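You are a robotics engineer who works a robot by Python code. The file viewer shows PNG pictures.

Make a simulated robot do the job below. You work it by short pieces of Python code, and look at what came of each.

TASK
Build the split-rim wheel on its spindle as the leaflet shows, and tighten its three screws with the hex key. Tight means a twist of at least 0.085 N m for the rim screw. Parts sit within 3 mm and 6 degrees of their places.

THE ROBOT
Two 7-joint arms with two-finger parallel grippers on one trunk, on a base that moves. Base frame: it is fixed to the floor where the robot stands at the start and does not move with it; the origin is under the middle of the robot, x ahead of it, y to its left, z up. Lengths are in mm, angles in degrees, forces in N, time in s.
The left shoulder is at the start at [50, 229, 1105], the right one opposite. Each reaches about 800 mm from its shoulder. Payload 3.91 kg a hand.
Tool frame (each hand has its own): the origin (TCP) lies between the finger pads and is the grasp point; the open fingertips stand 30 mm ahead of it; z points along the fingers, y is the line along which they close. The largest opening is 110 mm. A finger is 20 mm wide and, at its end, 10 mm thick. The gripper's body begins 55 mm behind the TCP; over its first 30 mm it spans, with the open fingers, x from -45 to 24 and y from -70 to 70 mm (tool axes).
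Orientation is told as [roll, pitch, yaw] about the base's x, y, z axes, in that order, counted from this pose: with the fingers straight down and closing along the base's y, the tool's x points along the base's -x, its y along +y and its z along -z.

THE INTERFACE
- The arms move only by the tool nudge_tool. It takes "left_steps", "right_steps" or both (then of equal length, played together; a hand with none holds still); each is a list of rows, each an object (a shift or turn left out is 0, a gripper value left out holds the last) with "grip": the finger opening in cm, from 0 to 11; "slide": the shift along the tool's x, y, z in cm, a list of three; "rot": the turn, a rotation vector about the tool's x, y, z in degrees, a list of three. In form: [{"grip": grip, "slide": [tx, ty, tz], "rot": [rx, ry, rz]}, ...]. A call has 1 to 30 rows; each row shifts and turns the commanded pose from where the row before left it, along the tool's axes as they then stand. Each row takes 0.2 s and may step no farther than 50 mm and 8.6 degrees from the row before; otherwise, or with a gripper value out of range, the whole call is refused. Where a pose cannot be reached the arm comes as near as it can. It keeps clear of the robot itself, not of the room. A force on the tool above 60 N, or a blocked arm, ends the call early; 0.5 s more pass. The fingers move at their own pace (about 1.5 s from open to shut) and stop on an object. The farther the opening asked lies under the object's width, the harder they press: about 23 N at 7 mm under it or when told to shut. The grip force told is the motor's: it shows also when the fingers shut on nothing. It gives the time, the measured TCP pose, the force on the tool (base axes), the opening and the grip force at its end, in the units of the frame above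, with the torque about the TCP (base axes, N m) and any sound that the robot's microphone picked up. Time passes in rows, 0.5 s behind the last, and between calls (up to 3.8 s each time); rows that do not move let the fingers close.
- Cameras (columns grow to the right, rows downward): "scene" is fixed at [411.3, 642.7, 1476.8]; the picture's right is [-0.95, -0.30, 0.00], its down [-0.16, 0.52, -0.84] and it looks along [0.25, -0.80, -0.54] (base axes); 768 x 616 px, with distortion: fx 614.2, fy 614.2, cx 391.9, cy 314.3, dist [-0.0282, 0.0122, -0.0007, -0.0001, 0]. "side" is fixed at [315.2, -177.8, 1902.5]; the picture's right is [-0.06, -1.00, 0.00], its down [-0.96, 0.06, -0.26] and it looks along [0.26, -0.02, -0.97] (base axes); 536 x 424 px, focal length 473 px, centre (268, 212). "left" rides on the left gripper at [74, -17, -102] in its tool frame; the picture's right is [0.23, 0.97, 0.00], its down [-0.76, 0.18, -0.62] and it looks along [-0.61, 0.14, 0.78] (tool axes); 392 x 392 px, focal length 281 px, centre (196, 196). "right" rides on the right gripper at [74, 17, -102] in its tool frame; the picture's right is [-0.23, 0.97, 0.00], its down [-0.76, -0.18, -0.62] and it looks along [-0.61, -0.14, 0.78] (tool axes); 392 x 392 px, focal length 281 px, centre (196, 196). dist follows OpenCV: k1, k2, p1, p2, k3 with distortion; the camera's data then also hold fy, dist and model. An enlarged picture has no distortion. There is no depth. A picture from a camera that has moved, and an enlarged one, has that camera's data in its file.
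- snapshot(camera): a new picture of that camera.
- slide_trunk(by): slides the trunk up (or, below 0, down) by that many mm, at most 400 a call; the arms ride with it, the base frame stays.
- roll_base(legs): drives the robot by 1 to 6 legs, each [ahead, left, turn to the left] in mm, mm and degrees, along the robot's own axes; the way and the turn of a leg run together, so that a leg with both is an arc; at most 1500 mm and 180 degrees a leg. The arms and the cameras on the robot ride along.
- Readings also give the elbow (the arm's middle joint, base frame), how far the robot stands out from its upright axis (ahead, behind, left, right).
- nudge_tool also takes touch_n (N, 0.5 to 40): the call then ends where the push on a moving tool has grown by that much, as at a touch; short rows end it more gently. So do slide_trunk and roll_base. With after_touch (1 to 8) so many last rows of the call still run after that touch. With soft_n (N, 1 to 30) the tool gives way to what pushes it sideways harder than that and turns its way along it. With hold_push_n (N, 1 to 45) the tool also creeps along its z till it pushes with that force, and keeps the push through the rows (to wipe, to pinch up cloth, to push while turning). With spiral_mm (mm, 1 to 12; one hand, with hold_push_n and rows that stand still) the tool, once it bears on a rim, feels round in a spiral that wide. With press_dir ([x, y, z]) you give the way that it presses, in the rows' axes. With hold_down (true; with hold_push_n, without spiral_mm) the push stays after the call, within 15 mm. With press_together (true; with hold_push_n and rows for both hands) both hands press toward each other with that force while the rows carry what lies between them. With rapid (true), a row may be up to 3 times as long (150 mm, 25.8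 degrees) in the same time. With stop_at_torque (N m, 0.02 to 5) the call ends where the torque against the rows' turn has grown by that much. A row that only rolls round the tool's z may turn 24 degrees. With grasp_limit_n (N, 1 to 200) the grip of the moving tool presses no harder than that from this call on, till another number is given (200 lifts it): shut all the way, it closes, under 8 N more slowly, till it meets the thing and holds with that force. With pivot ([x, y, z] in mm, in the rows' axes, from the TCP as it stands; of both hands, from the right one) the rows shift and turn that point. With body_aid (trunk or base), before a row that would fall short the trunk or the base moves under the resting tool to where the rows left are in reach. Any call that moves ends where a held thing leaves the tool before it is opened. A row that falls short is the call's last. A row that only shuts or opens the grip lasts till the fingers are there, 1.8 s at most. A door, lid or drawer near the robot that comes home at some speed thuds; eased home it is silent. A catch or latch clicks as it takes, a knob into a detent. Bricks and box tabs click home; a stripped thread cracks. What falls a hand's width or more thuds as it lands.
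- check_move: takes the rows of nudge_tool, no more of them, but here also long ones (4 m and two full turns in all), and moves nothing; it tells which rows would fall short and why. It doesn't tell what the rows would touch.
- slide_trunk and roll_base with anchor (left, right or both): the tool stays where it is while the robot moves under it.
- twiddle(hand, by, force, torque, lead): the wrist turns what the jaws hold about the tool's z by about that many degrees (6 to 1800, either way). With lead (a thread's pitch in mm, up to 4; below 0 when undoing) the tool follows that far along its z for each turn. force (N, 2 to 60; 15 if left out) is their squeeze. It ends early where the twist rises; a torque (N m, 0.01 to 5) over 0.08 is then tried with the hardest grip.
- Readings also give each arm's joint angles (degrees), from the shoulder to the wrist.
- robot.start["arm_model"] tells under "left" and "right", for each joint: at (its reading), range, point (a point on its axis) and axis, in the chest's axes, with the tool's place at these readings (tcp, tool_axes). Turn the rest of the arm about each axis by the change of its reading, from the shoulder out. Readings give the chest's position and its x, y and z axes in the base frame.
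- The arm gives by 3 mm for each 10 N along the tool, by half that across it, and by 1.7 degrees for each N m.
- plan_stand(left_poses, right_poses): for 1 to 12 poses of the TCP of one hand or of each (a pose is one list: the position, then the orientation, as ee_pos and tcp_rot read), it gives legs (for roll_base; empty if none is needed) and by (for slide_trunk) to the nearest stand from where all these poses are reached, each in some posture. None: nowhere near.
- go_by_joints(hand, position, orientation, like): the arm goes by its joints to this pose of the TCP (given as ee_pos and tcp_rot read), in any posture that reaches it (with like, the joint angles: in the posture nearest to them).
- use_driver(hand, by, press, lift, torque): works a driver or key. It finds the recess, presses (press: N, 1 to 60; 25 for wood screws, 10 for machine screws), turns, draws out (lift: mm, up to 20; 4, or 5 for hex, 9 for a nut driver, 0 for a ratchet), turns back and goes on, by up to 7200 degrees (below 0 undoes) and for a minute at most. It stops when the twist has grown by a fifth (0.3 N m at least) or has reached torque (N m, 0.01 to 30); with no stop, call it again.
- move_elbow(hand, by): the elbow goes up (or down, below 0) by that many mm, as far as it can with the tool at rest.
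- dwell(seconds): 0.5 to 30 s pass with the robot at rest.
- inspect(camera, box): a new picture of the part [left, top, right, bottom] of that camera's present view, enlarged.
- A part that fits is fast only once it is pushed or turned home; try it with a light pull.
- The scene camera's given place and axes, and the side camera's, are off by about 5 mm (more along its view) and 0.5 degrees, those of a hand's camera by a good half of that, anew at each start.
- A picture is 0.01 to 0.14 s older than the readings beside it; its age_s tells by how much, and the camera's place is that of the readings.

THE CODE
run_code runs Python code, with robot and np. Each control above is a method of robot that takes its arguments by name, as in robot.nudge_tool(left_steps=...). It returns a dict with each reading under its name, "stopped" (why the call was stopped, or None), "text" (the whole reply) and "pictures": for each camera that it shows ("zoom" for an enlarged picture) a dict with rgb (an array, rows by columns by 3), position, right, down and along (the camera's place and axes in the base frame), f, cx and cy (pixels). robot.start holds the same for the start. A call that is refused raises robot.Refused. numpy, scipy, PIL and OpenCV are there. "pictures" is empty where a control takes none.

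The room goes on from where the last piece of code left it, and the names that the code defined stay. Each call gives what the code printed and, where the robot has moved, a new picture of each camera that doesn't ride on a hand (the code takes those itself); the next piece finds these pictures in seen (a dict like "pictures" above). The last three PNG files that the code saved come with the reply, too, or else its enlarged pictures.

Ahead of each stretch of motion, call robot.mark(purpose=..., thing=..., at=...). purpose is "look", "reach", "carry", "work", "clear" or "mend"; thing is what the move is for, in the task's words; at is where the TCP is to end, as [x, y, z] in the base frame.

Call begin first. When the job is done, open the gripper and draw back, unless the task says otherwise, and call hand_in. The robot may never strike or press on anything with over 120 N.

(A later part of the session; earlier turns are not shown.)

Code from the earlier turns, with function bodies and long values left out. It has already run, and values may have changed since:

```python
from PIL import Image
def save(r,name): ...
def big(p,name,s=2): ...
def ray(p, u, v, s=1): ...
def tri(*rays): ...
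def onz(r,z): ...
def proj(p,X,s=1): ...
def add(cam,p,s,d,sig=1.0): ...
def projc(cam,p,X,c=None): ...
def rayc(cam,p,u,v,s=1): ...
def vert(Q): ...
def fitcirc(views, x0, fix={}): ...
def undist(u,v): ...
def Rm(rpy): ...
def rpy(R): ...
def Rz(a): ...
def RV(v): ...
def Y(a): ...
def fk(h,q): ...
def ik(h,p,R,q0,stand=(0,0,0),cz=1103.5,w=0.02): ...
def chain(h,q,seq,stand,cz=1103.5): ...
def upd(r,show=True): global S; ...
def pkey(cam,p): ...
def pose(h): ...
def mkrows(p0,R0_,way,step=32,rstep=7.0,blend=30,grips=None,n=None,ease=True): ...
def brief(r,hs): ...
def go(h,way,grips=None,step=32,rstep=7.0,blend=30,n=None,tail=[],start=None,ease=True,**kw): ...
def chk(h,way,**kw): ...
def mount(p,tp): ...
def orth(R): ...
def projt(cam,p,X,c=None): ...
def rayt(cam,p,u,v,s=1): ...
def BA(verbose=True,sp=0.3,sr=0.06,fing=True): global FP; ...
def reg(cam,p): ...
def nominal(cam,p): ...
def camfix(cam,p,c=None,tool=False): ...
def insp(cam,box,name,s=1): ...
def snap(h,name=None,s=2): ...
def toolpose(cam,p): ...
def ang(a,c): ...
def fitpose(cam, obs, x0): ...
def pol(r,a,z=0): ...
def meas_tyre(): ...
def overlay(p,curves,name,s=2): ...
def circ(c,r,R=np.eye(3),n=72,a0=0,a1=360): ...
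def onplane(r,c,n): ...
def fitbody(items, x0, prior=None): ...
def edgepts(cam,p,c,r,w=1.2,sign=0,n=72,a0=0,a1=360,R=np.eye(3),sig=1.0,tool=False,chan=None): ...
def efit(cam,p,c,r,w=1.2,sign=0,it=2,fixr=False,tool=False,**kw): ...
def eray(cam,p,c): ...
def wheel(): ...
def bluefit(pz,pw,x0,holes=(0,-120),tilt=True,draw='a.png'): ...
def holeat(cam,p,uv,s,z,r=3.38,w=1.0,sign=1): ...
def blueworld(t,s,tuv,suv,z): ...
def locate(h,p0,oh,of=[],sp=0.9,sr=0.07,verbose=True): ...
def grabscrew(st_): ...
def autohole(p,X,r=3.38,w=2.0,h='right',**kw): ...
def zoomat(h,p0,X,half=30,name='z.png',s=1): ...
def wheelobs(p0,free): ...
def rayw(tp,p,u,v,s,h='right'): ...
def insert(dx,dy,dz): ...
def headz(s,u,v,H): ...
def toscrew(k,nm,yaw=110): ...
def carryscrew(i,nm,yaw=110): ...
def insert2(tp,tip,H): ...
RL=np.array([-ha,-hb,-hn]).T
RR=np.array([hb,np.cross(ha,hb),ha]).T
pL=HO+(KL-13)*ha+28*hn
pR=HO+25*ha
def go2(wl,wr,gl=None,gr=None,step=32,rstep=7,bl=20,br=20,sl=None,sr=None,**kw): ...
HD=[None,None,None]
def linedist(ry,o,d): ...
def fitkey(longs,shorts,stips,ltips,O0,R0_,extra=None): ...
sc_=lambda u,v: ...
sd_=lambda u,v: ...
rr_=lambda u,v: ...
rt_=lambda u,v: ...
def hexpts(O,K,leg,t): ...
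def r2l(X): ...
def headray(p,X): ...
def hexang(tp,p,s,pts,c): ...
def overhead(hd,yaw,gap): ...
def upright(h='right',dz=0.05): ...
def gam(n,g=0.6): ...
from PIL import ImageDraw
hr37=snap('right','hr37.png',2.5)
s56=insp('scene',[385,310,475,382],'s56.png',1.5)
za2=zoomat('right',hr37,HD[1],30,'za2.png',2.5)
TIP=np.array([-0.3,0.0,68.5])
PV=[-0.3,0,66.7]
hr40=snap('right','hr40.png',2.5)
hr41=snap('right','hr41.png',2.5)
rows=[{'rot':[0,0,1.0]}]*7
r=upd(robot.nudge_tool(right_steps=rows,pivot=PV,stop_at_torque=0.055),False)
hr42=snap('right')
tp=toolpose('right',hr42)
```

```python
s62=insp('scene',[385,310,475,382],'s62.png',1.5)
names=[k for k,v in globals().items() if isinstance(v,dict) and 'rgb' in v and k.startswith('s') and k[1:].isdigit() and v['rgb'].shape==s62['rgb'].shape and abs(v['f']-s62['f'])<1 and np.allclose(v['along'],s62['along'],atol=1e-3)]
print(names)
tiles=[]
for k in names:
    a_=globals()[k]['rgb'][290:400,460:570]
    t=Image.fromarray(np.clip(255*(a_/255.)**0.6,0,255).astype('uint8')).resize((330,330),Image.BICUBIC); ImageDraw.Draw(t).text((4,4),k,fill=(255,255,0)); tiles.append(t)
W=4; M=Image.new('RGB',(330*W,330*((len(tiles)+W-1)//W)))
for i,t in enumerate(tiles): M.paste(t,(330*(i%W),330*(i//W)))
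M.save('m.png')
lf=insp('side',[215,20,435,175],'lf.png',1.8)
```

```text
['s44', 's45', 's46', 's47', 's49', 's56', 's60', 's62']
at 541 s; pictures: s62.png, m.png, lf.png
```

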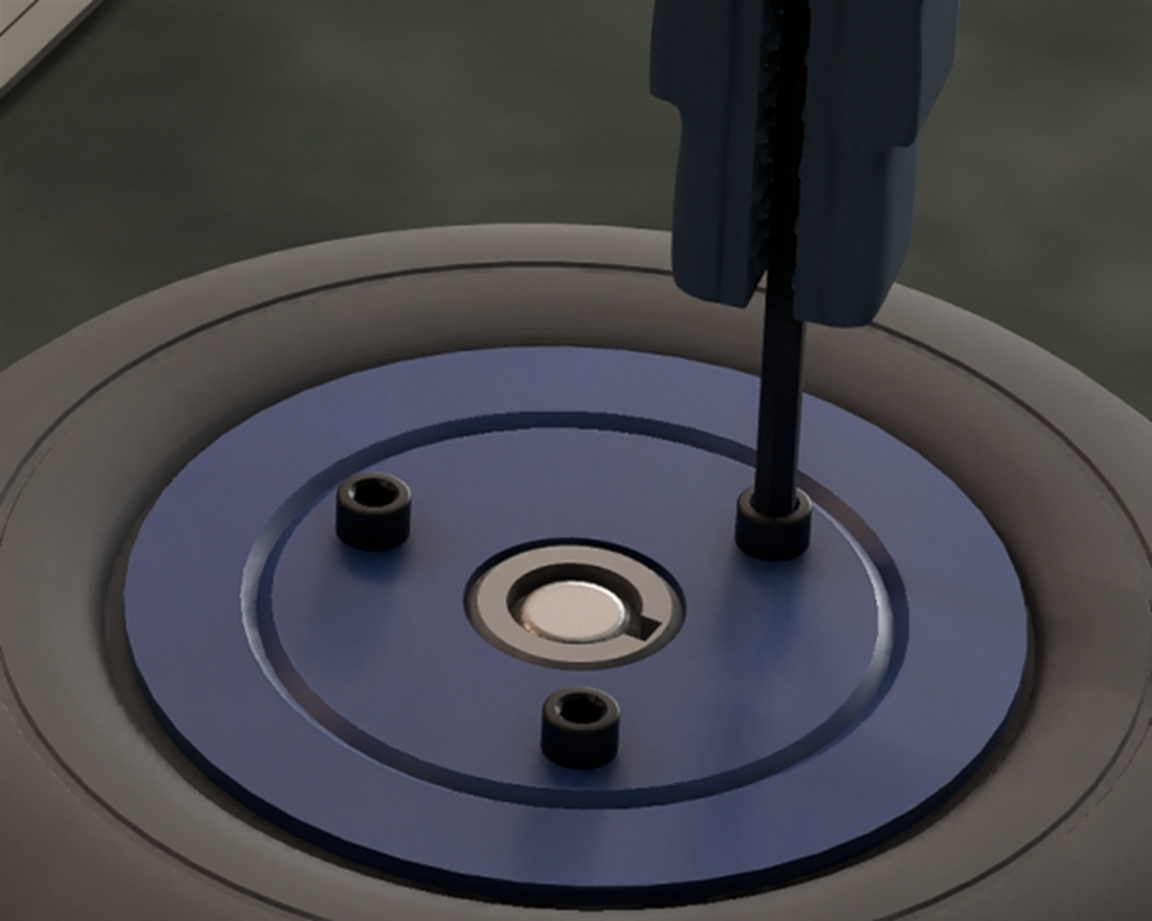

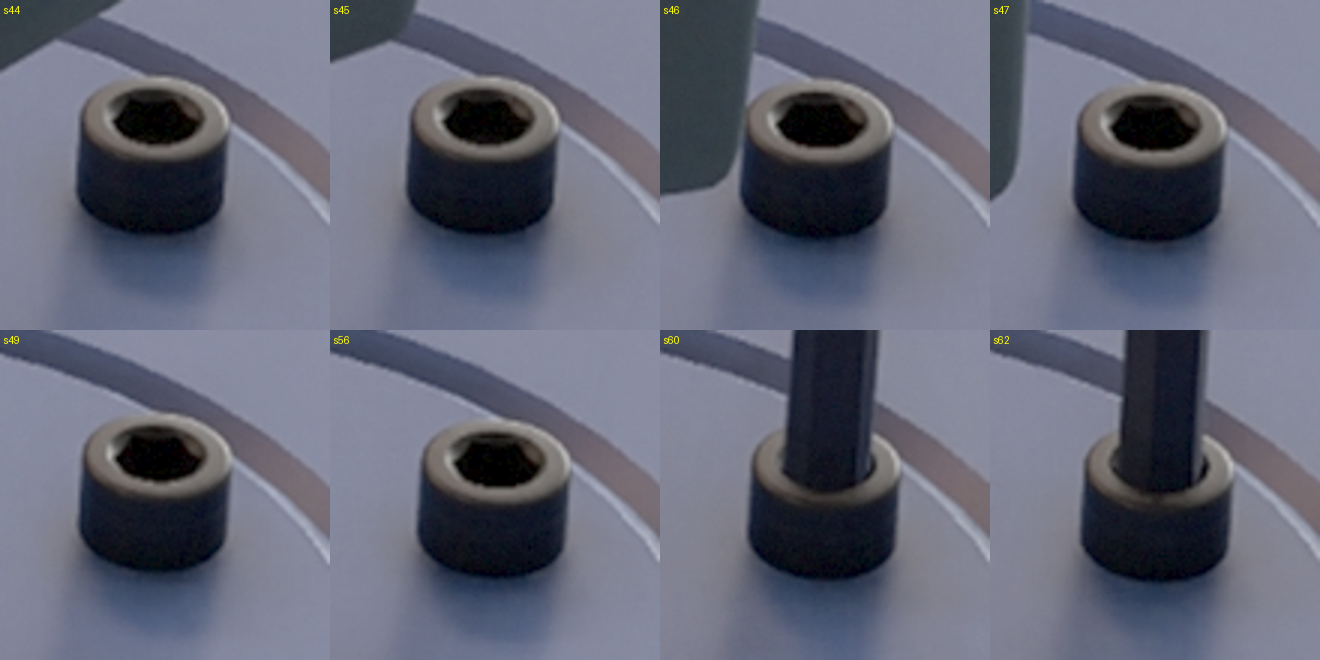

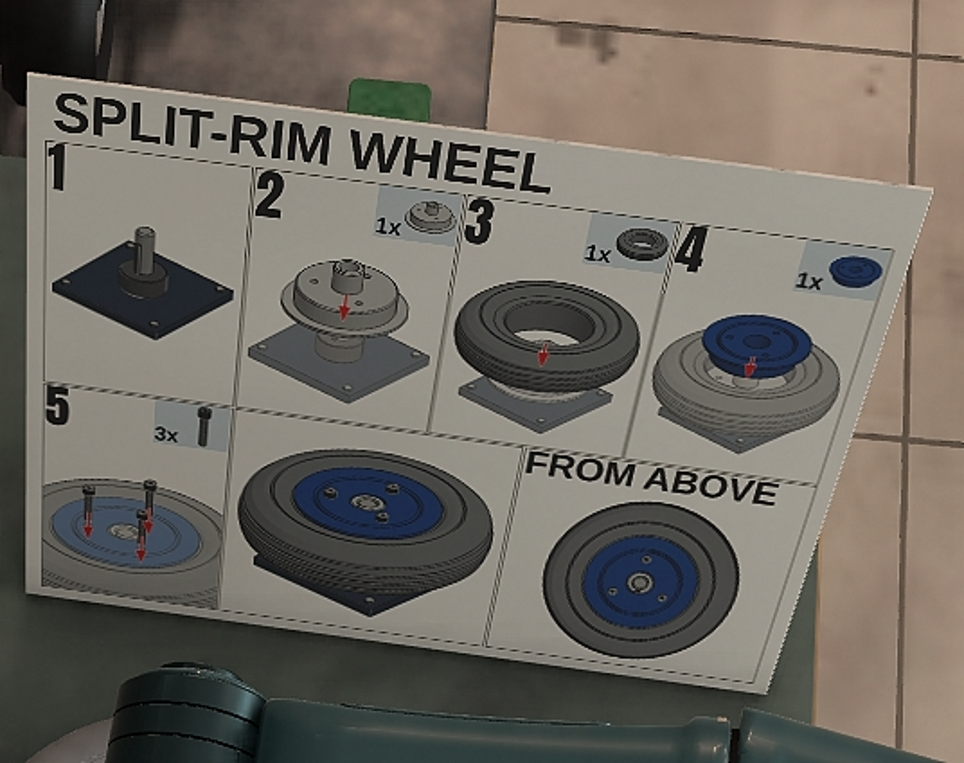

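```python
import cv2
def shift(A,B,box):
    l,t,r_,b=[int(v/1.5) for v in box]
    a=A['rgb'][t:b,l:r_].astype('float32').mean(2); c=B['rgb'][t:b,l:r_].astype('float32').mean(2)
    a=cv2.GaussianBlur(a,(0,0),1.0); c=cv2.GaussianBlur(c,(0,0),1.0)
    gy=np.gradient((a+c)/2,axis=0)
    yy,xx=np.mgrid[:a.shape[0],:a.shape[1]]
    Mx=np.stack([gy.ravel(),a.ravel(),np.ones(a.size),yy.ravel(),xx.ravel()],1)
    k=np.linalg.lstsq(Mx,(a-c).ravel(),rcond=None)[0]
    return k[0]*1.5/8.5/0.81   # mm downward
boxes={'plate far':(500,325,620,365),'groove far':(500,400,620,440),'groove near':(640,770,700,815),'plate near':(520,870,660,900),'hub far':(545,533,600,572),'hub near':(545,640,600,675),'plate R':(850,385,950,470),'plate L':(190,385,290,470)}
for k in ['s44','s45','s46','s47','s49','s56','s60','s62']:
    print(k,{n:round(float(shift(s56,globals()[k],b)),3) for n,b in boxes.items()})
```

```text
s44 {'plate far': -0.01, 'groove far': 0.127, 'groove near': 0.299, 'plate near': 0.181, 'hub far': 0.181, 'hub near': 0.161, 'plate R': -0.112, 'plate L': 0.457}
s45 {'plate far': -0.007, 'groove far': 0.068, 'groove near': 0.291, 'plate near': 0.185, 'hub far': 0.167, 'hub near': 0.098, 'plate R': -0.11, 'plate L': 0.437}
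s46 {'plate far': -0.01, 'groove far': 0.03, 'groove near': 0.322, 'plate near': 0.219, 'hub far': 0.156, 'hub near': 0.131, 'plate R': -0.099, 'plate L': 0.482}
s47 {'plate far': 0.007, 'groove far': 0.006, 'groove near': 0.296, 'plate near': 0.205, 'hub far': 0.137, 'hub near': 0.075, 'plate R': -0.087, 'plate L': 0.467}
s49 {'plate far': 0.116, 'groove far': 0.116, 'groove near': 0.14, 'plate near': 0.145, 'hub far': 0.135, 'hub near': 0.149, 'plate R': 0.123, 'plate L': 0.091}
s56 {'plate far': 0.0, 'groove far': 0.0, 'groove near': 0.0, 'plate near': 0.0, 'hub far': 0.0, 'hub near': 0.0, 'plate R': 0.0, 'plate L': 0.0}
s60 {'plate far': -0.003, 'groove far': -0.011, 'groove near': -0.004, 'plate near': -0.009, 'hub far': 0.005, 'hub near': -0.004, 'plate R': -0.012, 'plate L': -0.002}
s62 {'plate far': -0.02, 'groove far': -0.027, 'groove near': -0.011, 'plate near': -0.028, 'hub far': -0.02, 'hub near': -0.034, 'plate R': -0.092, 'plate L': 0.036}
at 541 s; pictures: none, as the robot has not moved
```

```python
zf=zoomat('right',hr42,HD[0],30,'zf.png',2.5); gam('zf.png')
s63=insp('scene',[400,335,430,359],'s63.png',1.3); gam('s63.png')
A=Image.open('s51.png').crop((400,390,560,500)).resize((640,440),Image.BICUBIC); B=Image.open('s63.png').crop((407,383,567,493)).resize((640,440),Image.BICUBIC)
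M=Image.new('RGB',(1280,440)); M.paste(A,(0,0)); M.paste(B,(640,0)); M.save('m.png')
```

```text
at 541 s; pictures: zf.png, s63.png, m.png
```

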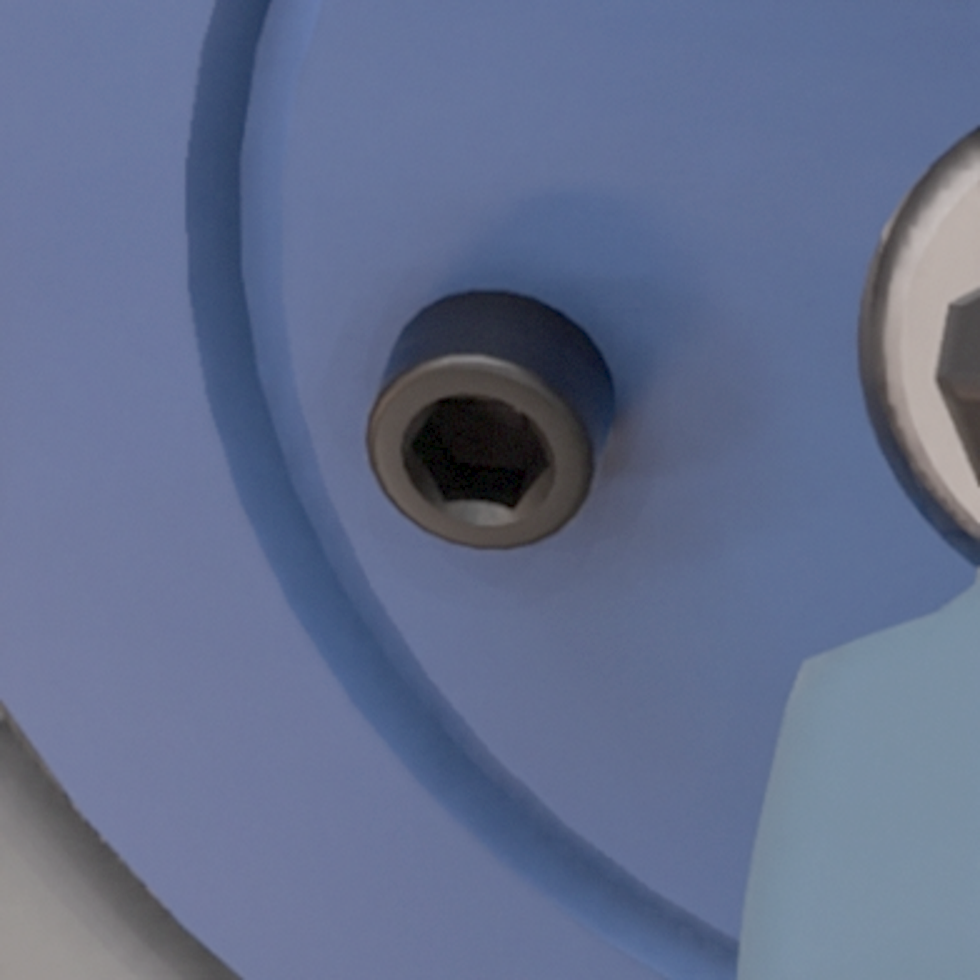

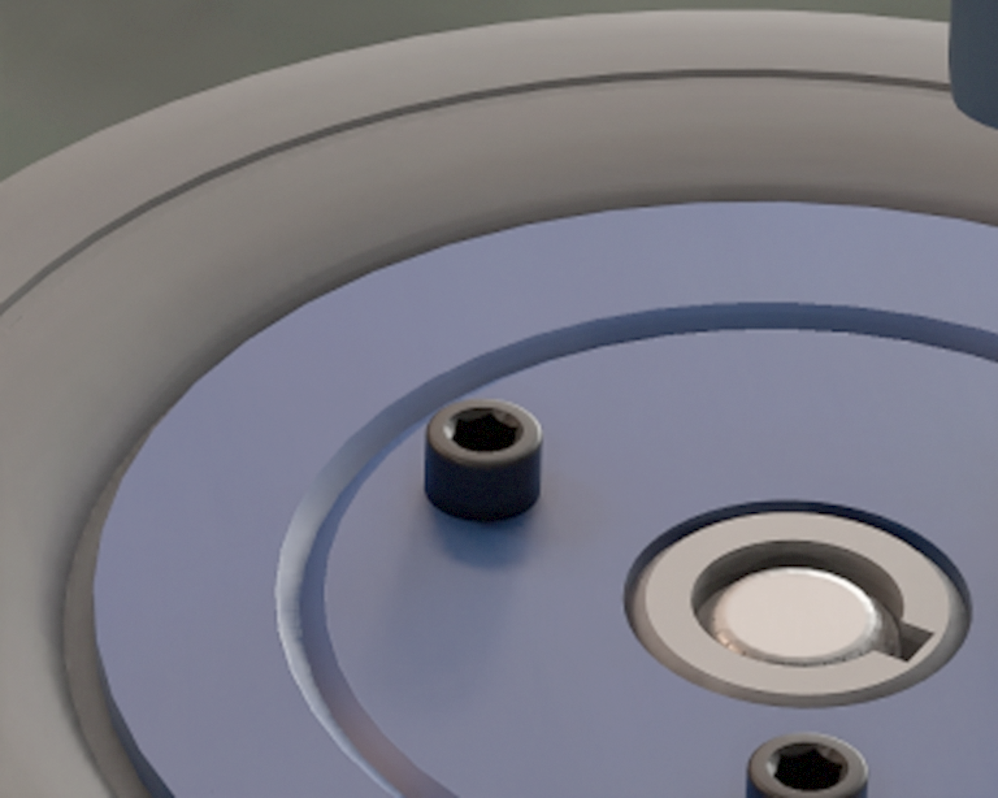

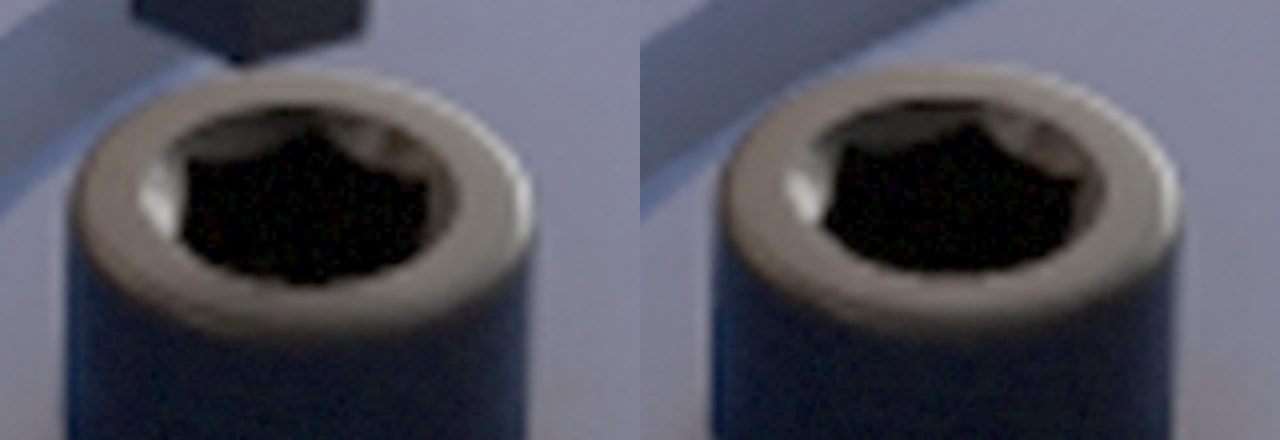

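```python
for k in ['HOR','HOL','pL','pR','ha','hb','hn','KG','KYAW','KO','kt','KL']:
    v=globals()[k]; print(k, v if not isinstance(v,tuple) else (v[0],rpy(v[1])))
print(RL,RR,rpy(RL),rpy(RR),sep='\n')
print('tip in left tool',RL.T@(pR+RR@TIP-pL), 'key axes in left tool', RL.T@RR)
print(pose('left')[0], RL.T@(pose('left')[0]-pL))
print('left socket',hexang(toolpose('right',hr37),za2,2.5,[(472,445),(514,522),(600,536),(510,380)],onz(rayw(toolpose('right',hr37),za2,554,455,2.5),882.2)))
```

```text
HOR (array([ 578. , -104.7,  992.9]), array([-45.5,   0. , 170.4]))
HOL (array([587.5, -46.5, 974. ]), array([-0.1, 45.1, 79.9]))
pL [588.13 -45.56 974.01]
pR [ 578.07 -102.59  992.32]
ha [ 0.12  0.7  -0.71]
hb [ 0.98 -0.17  0.  ]
hn [0.12 0.7  0.71]
KG [556.01  61.77 804.49]
KYAW 65.76962133947815
KO [523.63 -10.18 804.49]
kt [561.35  73.63 804.49]
KL 91.90442518486488
[[-0.12 -0.98 -0.12]
 [-0.7   0.17 -0.7 ]
 [ 0.71 -0.   -0.71]]
[[ 0.98 -0.12  0.12]
 [-0.17 -0.7   0.7 ]
 [ 0.   -0.71 -0.71]]
[-0. 45. 80.]
[-45.   0. 170.]
tip in left tool [-14.6   0.3  28. ] key axes in left tool [[-0.  0. -1.]
 [-1. -0. -0.]
 [-0.  1.  0.]]
[ 641.4   65.  1040.8] [ -36.3   -33.27 -130.76]
corner angles [37.5 33.9 32.  37.3]
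left socket 35.19237191087822
at 541 s; pictures: none, as the robot has not moved
```

```python
robot.mark(purpose='carry',thing='hex key back to its place: hand it to the left hand',at=[float(x) for x in pR])
pa,Ra=tp; Rb=Y(91.5)
rows=mkrows(pa,Ra,[(pa+[0.3,0,0.8],Rb)],n=1)+mkrows(pa+[0.3,0,0.8],Rb,[(pa+[0.3,0,10],None)],n=2,ease=False)
main=mkrows(pa+[0.3,0,10],Rb,[(pa+[1,4,22],Y(98)),(pR,RR)],step=32,rstep=7.6,blend=10); ptsR=mkrows.pts
rows+=main
pl,Rl=pose('left'); pre=pL+RL@np.array([0,0,-30.])
L=[{'slide':[0,0,0]}]*5+mkrows(pl,Rl,[(pre,RL)],n=len(rows)-5)
print(len(rows),max(np.linalg.norm(x['rot']) for x in rows))
# replay the rows to see where the tip goes
p_,R_=pa.copy(),Ra.copy(); tips=[]
for x in rows:
    p_=p_+R_@np.array(x['slide'])*10; R_=R_@RV(np.array(x['rot'])); tips.append(p_+R_@TIP)
print(np.round(tips,0)); print(p_,rpy(R_))
c=robot.check_move(left_steps=L,right_steps=rows); print(c['text'])
assert np.allclose(rpy(R_),[-45,0,170],atol=0.5) and 'every row is in reach' in c['text'] and min(t[2] for t in tips[3:])>888
r=upd(robot.nudge_tool(left_steps=L,right_steps=rows),False); brief(r,['left','right'])
hl43=snap('left','hl43.png',2.5); gam('hl43.png',0.75)
hr43=snap('right','hr43.png',2.5); gam('hr43.png',0.75)
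```

```text
17 7.245405931112689
[[ 567. -176.  881.]
 [ 567. -176.  885.]
 [ 567. -176.  890.]
 [ 567. -174.  896.]
 [ 570. -167.  903.]
 [ 574. -157.  905.]
 [ 578. -147.  908.]
 [ 581. -137.  911.]
 [ 583. -126.  914.]
 [ 585. -116.  918.]
 [ 587. -105.  922.]
 [ 588.  -95.  926.]
 [ 588.  -85.  930.]
 [ 588.  -75.  934.]
 [ 587.  -65.  939.]
 [ 587.  -58.  942.]
 [ 586.  -55.  944.]]
[ 578.07 -102.59  992.32] [-45.   0. 170.]
every row is in reach
clock: 544.4
left_ee_pos: [589.4, -23.0, 994.3]
left_tcp_rot: [-0.1, 45.1, 79.8]
left_contact_force: [-0.4, 0.7, -0.5]
left_torque: [-0.01, 0.0, -0.01]
left_grip_width: 23.5
left_gripper_force: 0.1
left_joint angles: [85.1, 66.5, -80.2, 126.3, -63.2, 57.2, -36.8]
left_elbow: [492.0, 383.7, 1098.7]
right_ee_pos: [578.6, -104.2, 992.9]
right_tcp_rot: [-45.2, 0.4, 169.6]
right_contact_force: [0.5, 0.9, 0.5]
right_torque: [0.01, 0.0, 0.01]
right_grip_width: 4.6
right_gripper_force: 23.3
right_joint angles: [90.3, 34.8, -86.8, 120.1, -84.6, 47.8, 84.3]
right_elbow: [456.7, -519.7, 1111.1]
left joints allow a turn about the tool's z of: [140.0, -240.0]
right joints allow a turn about the tool's z of: [90.0, -250.0]
at 544 s; pictures: scene, side, hl43.png, hr43.png
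```

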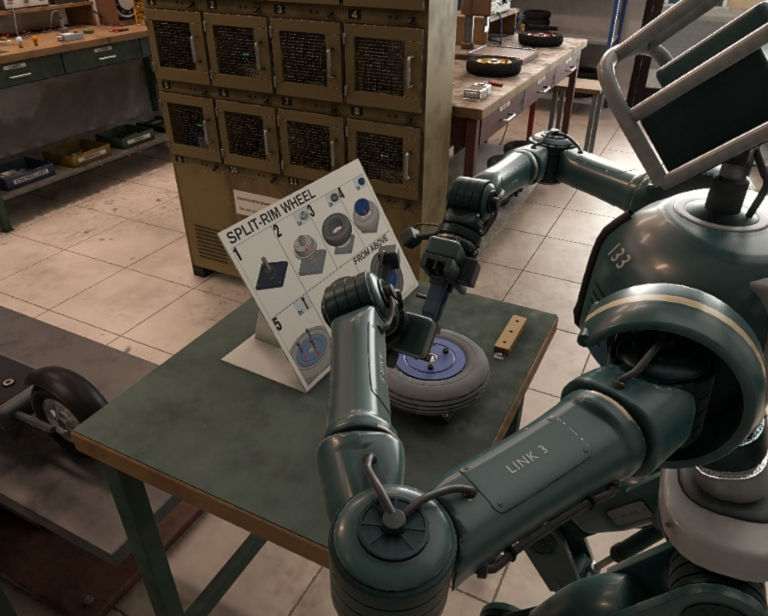

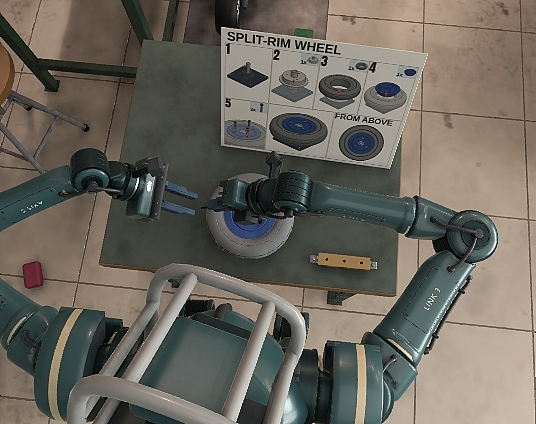

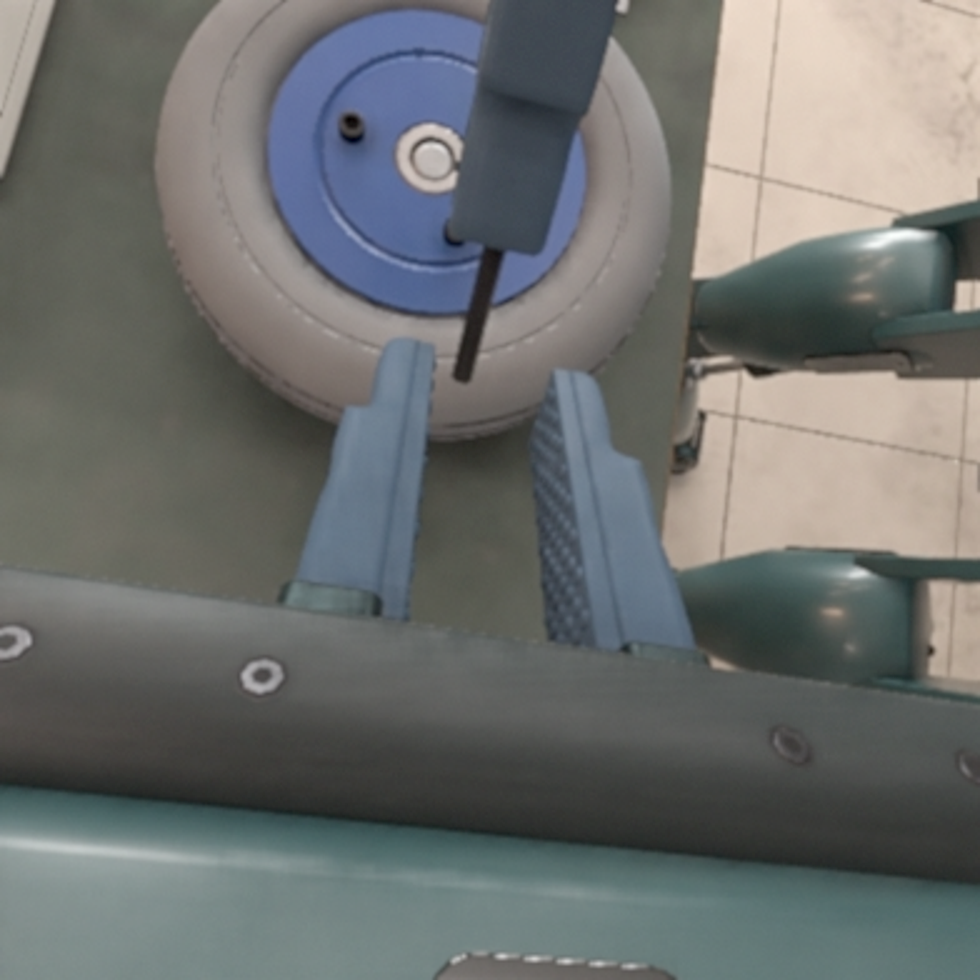

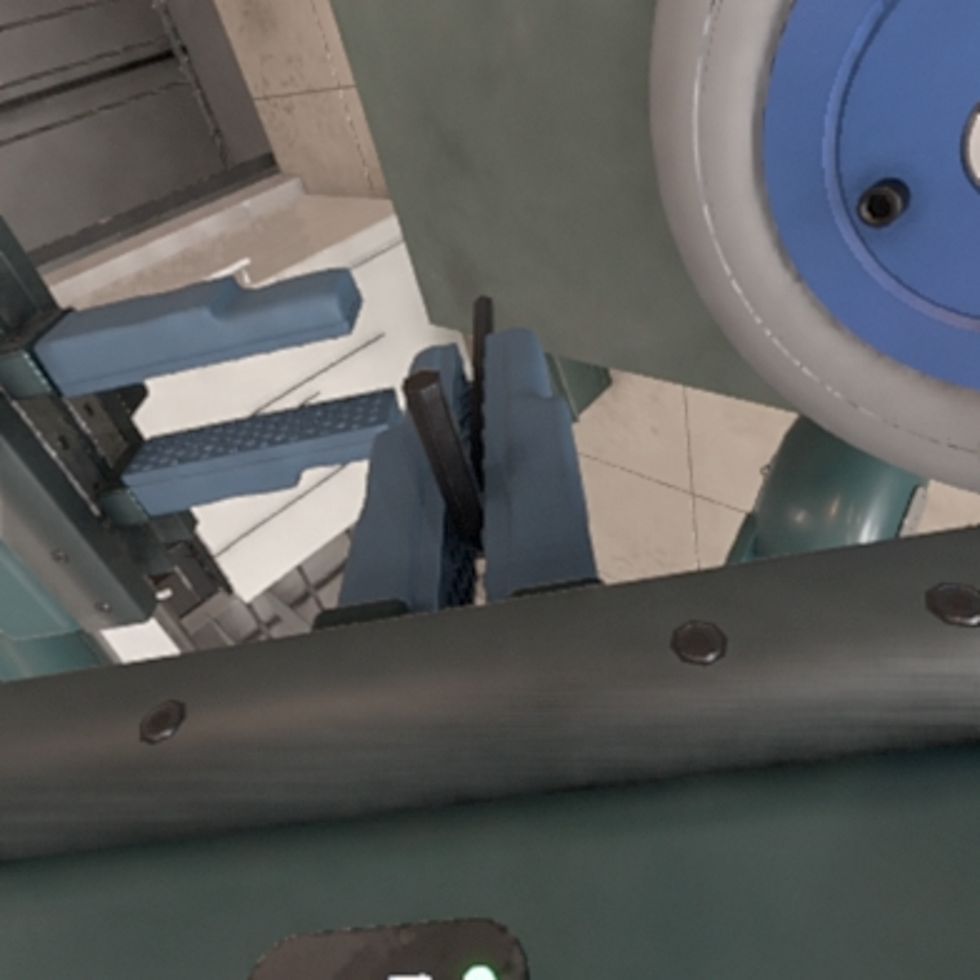

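```python
zl=insp('left',[140,85,245,190],'zl.png',2.5); gam('zl.png',0.75)
zr=insp('right',[110,85,215,190],'zr.png',2.5); gam('zr.png',0.75)
tl=toolpose('left',hl43); tr=toolpose('right',hr43)
print('tip in left tool',tl[1].T@(tr[0]+tr[1]@TIP-tl[0]),'dir',tl[1].T@tr[1][:,2])
ltip=[tr[1].T@(tl[0]+tl[1]@np.array([x,y,30.])-tr[0]) for x in (-10,10) for y in (-11.75,11.75)]
overlay(zl,[[projt('left',zl,tl[1].T@(tr[0]+tr[1]@(TIP*k)-tl[0])) for k in np.linspace(0.45,1,6)]],'zl.png',2.5)
overlay(zr,[[projt('right',zr,q) for q in ltip],[projt('right',zr,TIP)]],'zr.png',2.5)
sd=insp('side',[150,170,240,240],'sd.png',1.8); gam('sd.png',0.75)
```

```text
tip in left tool [-12.07  -3.63  58.14] dir [-1.   -0.01 -0.  ]
at 544 s; pictures: zl.png, zr.png, sd.png
```

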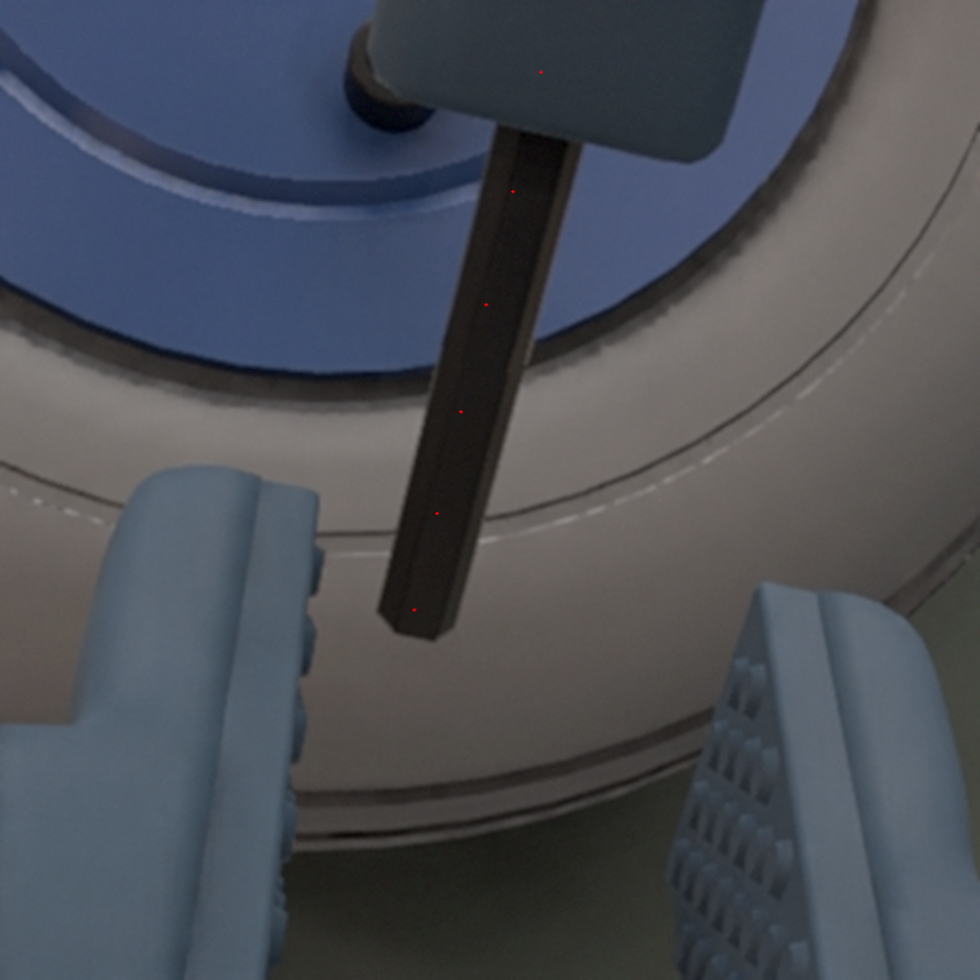

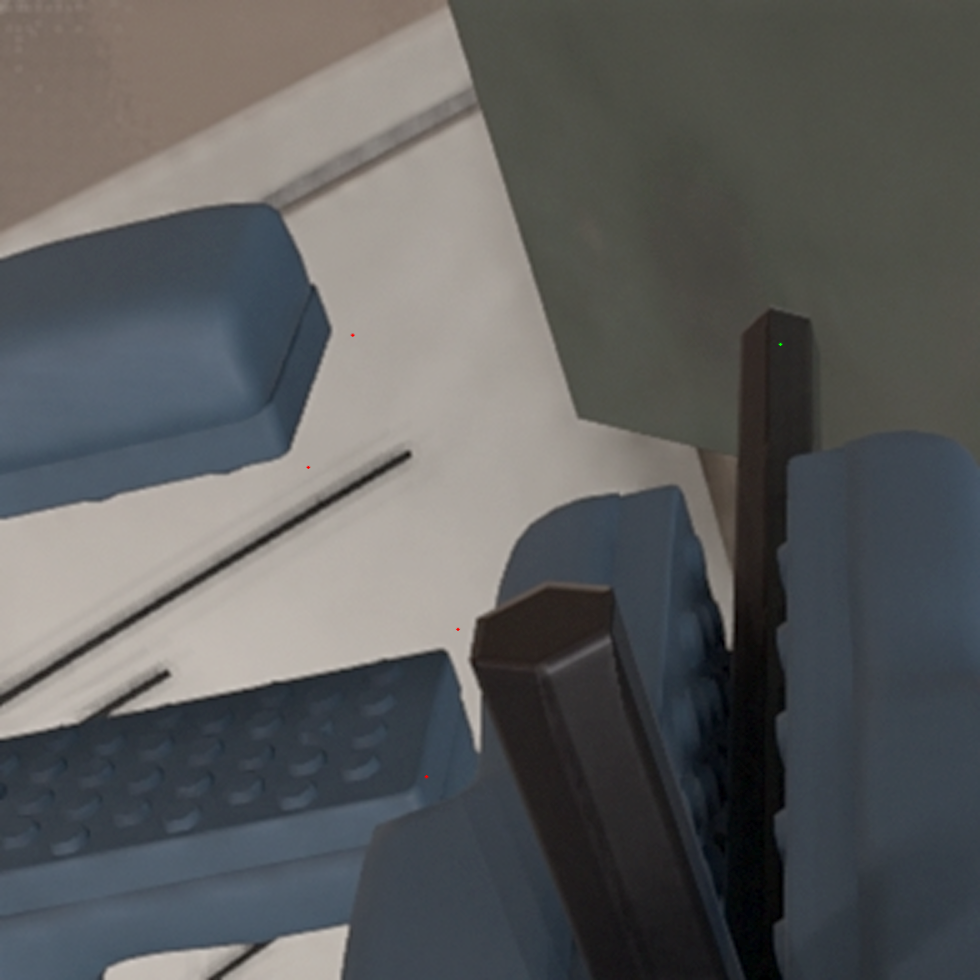

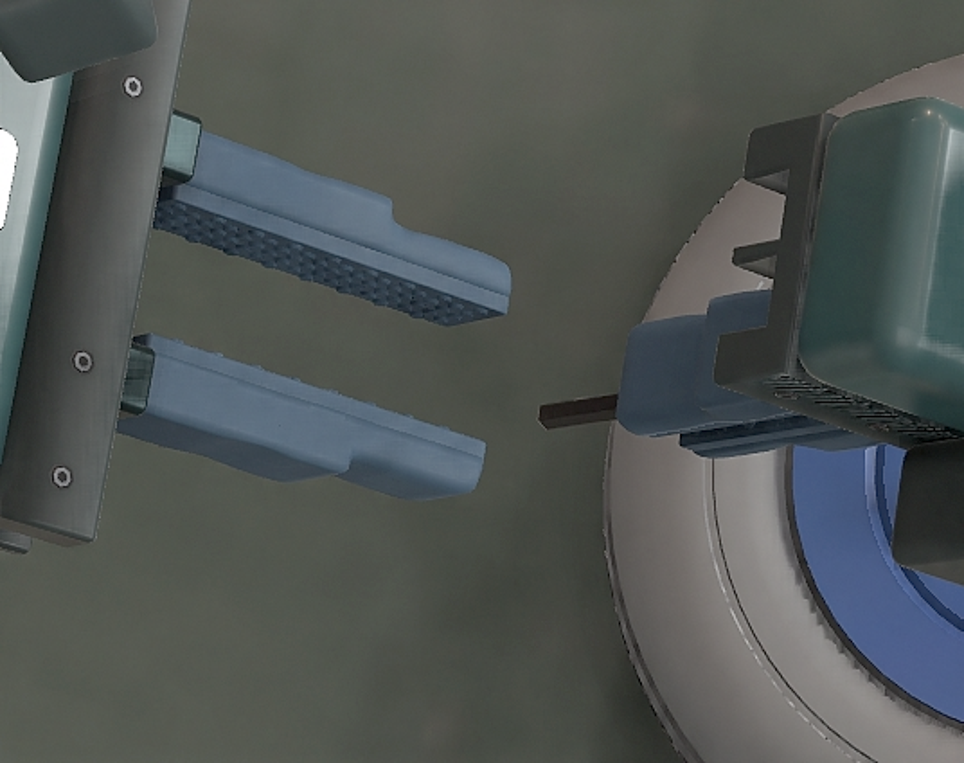

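```python
dl=np.array([0.9,-3.2,32.8]); tgt=tl[0]+tl[1]@dl
robot.mark(purpose='reach',thing='hex key, taken over by the left hand',at=[float(x) for x in tgt])
rows=[{'slide':[0.04,-0.17,0.9]},{'slide':[0.05,-0.15,1.3],'grip':1.7},{'slide':[0,0,0.75]},{'slide':[0,0,0.33]}]
r=upd(robot.nudge_tool(left_steps=rows),False); brief(r,['left','right'])
hl44=snap('left'); hr44=snap('right')
zl=insp('left',[140,85,245,190],'zl.png',2.5); gam('zl.png',0.75)
zr=insp('right',[150,85,230,165],'zr.png',2.5); gam('zr.png',0.7)
tl=toolpose('left',hl44); tr=toolpose('right',hr44)
print('tip in left tool',tl[1].T@(tr[0]+tr[1]@TIP-tl[0]),'dir',tl[1].T@tr[1][:,2])
overlay(zl,[[projt('left',zl,[x,0,25.3]) for x in np.linspace(-13,20,8)]],'zl.png',2.5)
sd=insp('side',[165,175,235,230],'sd.png',1.8); gam('sd.png',0.75)
```

```text
clock: 545.7
left_ee_pos: [589.4, -47.7, 971.9]
left_tcp_rot: [0.0, 45.1, 79.8]
left_contact_force: [-0.4, 1.1, 0.0]
left_torque: [0.03, -0.02, -0.01]
left_grip_width: 17.6
left_gripper_force: 0.0
left_joint angles: [82.9, 62.0, -82.4, 126.0, -68.9, 53.3, -33.6]
left_elbow: [509.9, 363.0, 1087.7]
right_ee_pos: [578.6, -104.1, 992.8]
right_tcp_rot: [-45.1, 0.6, 169.7]
right_contact_force: [0.3, -0.8, -0.5]
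right_torque: [0.0, 0.0, -0.02]
right_grip_width: 4.6
right_gripper_force: 23.0
right_joint angles: [90.3, 34.8, -86.8, 120.1, -84.6, 47.8, 84.4]
right_elbow: [459.2, -521.3, 1110.4]
left joints allow a turn about the tool's z of: [140.0, -240.0]
tip in left tool [-13.93  -0.29  24.87] dir [-1.   -0.01 -0.  ]
at 546 s; pictures: scene, side, zr.png, zl.png, sd.png
```

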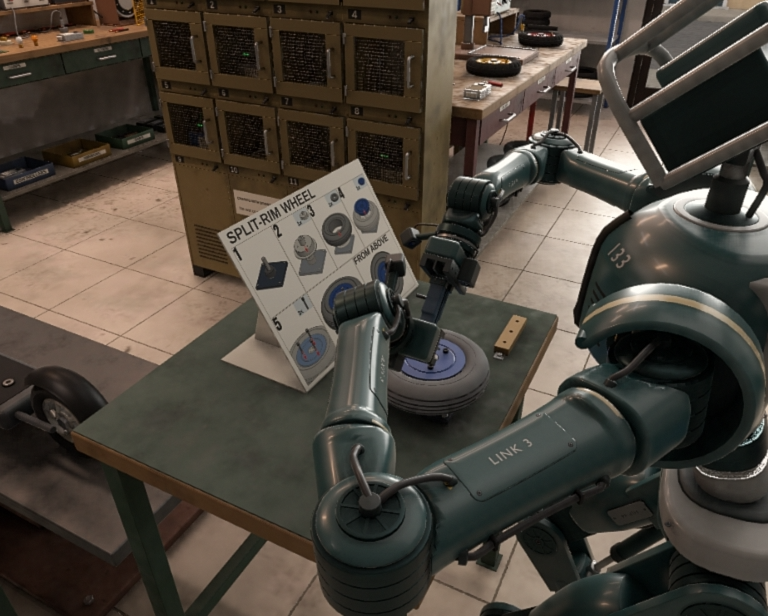

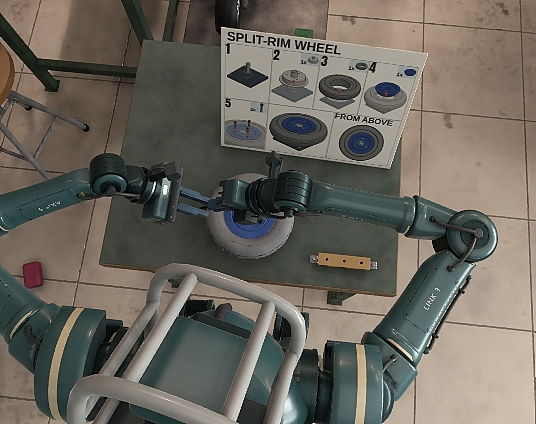

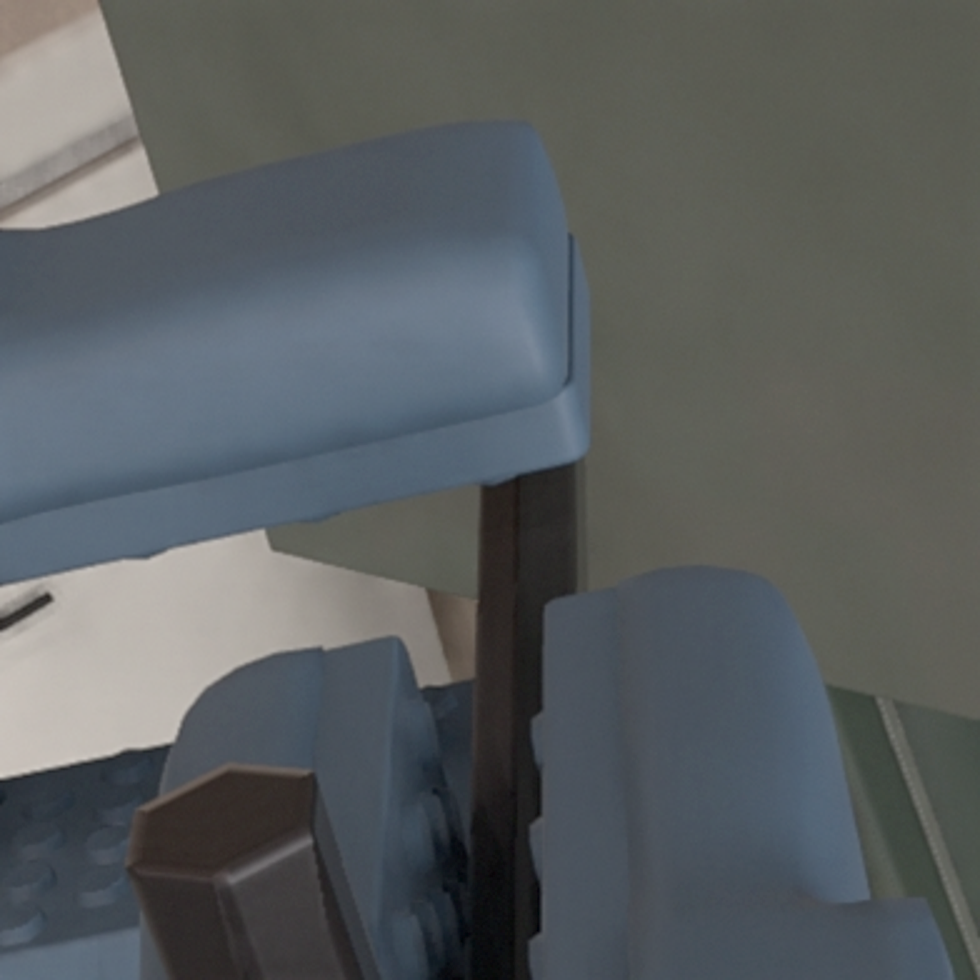

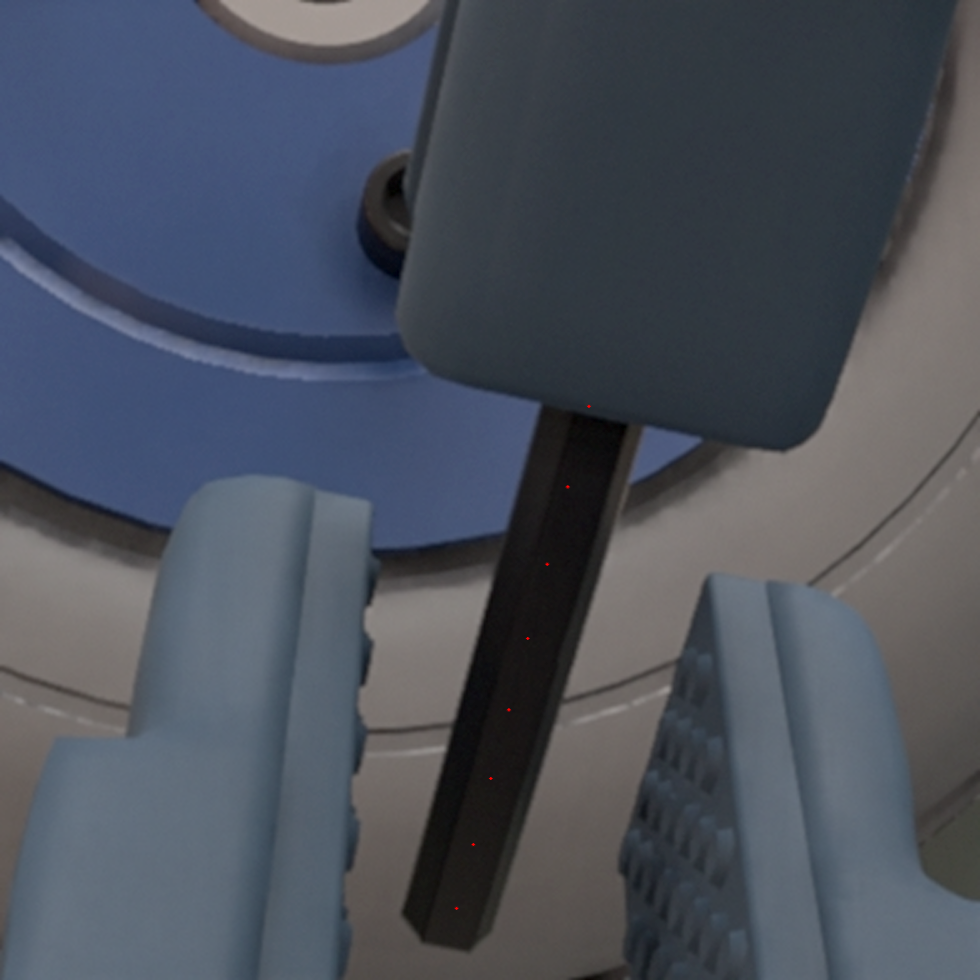

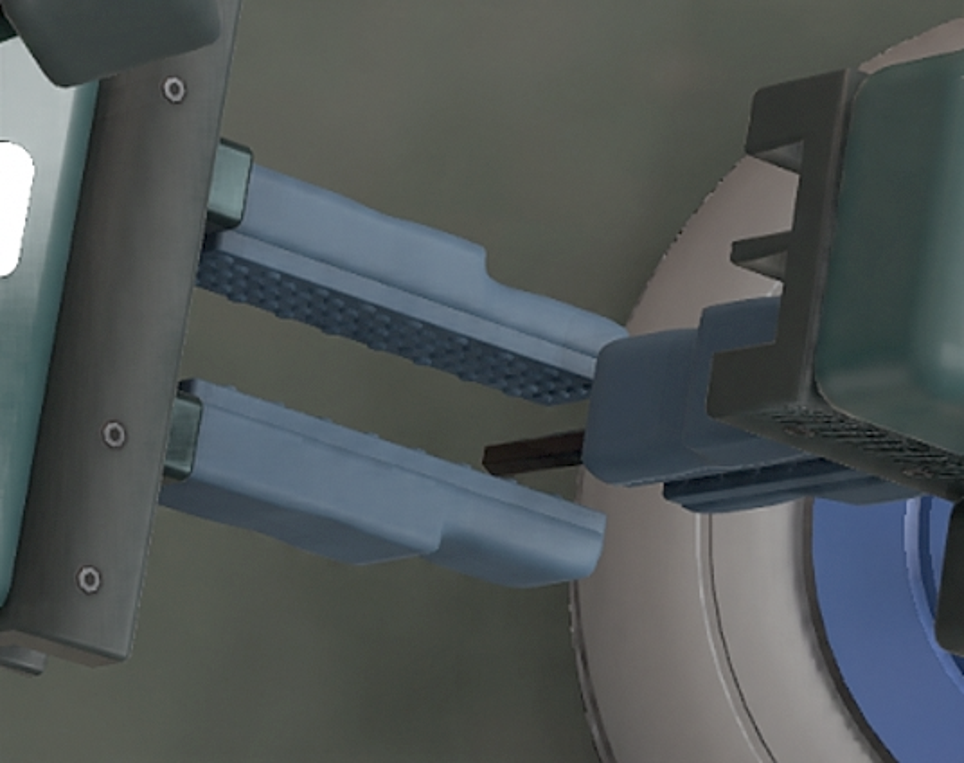

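```python
r=upd(robot.nudge_tool(left_steps=[{'grip':0}]),False); brief(r,['left','right'])
hl45=snap('left'); hr45=snap('right')
zl=insp('left',[140,85,245,190],'zl.png',2.5); gam('zl.png',0.75)
zr=insp('right',[150,85,230,165],'zr.png',2.5); gam('zr.png',0.7)
```

```text
clock: 546.4
left_ee_pos: [589.2, -47.8, 972.0]
left_tcp_rot: [-0.2, 45.1, 79.6]
left_contact_force: [-1.5, -0.3, 0.2]
left_mean force: [0.02, 0.14, -0.19]
left_torque: [-0.01, -0.11, -0.09]
left_grip_width: 4.5
left_gripper_force: 23.2
left_joint angles: [82.9, 62.0, -82.4, 126.1, -68.8, 53.4, -33.8]
left_elbow: [509.9, 363.0, 1087.7]
right_ee_pos: [578.7, -104.3, 992.7]
right_tcp_rot: [-45.0, 0.3, 169.7]
right_contact_force: [1.6, -0.3, -0.9]
right_mean force: [0.65, -0.32, -0.25]
right_torque: [0.01, 0.05, 0.06]
right_grip_width: 4.6
right_gripper_force: 22.9
right_joint angles: [90.2, 34.8, -86.7, 120.0, -84.3, 47.9, 84.1]
right_elbow: [459.2, -521.3, 1110.4]
left joints allow a turn about the tool's z of: [140.0, -240.0]
at 546 s; pictures: scene, side, zl.png, zr.png
```

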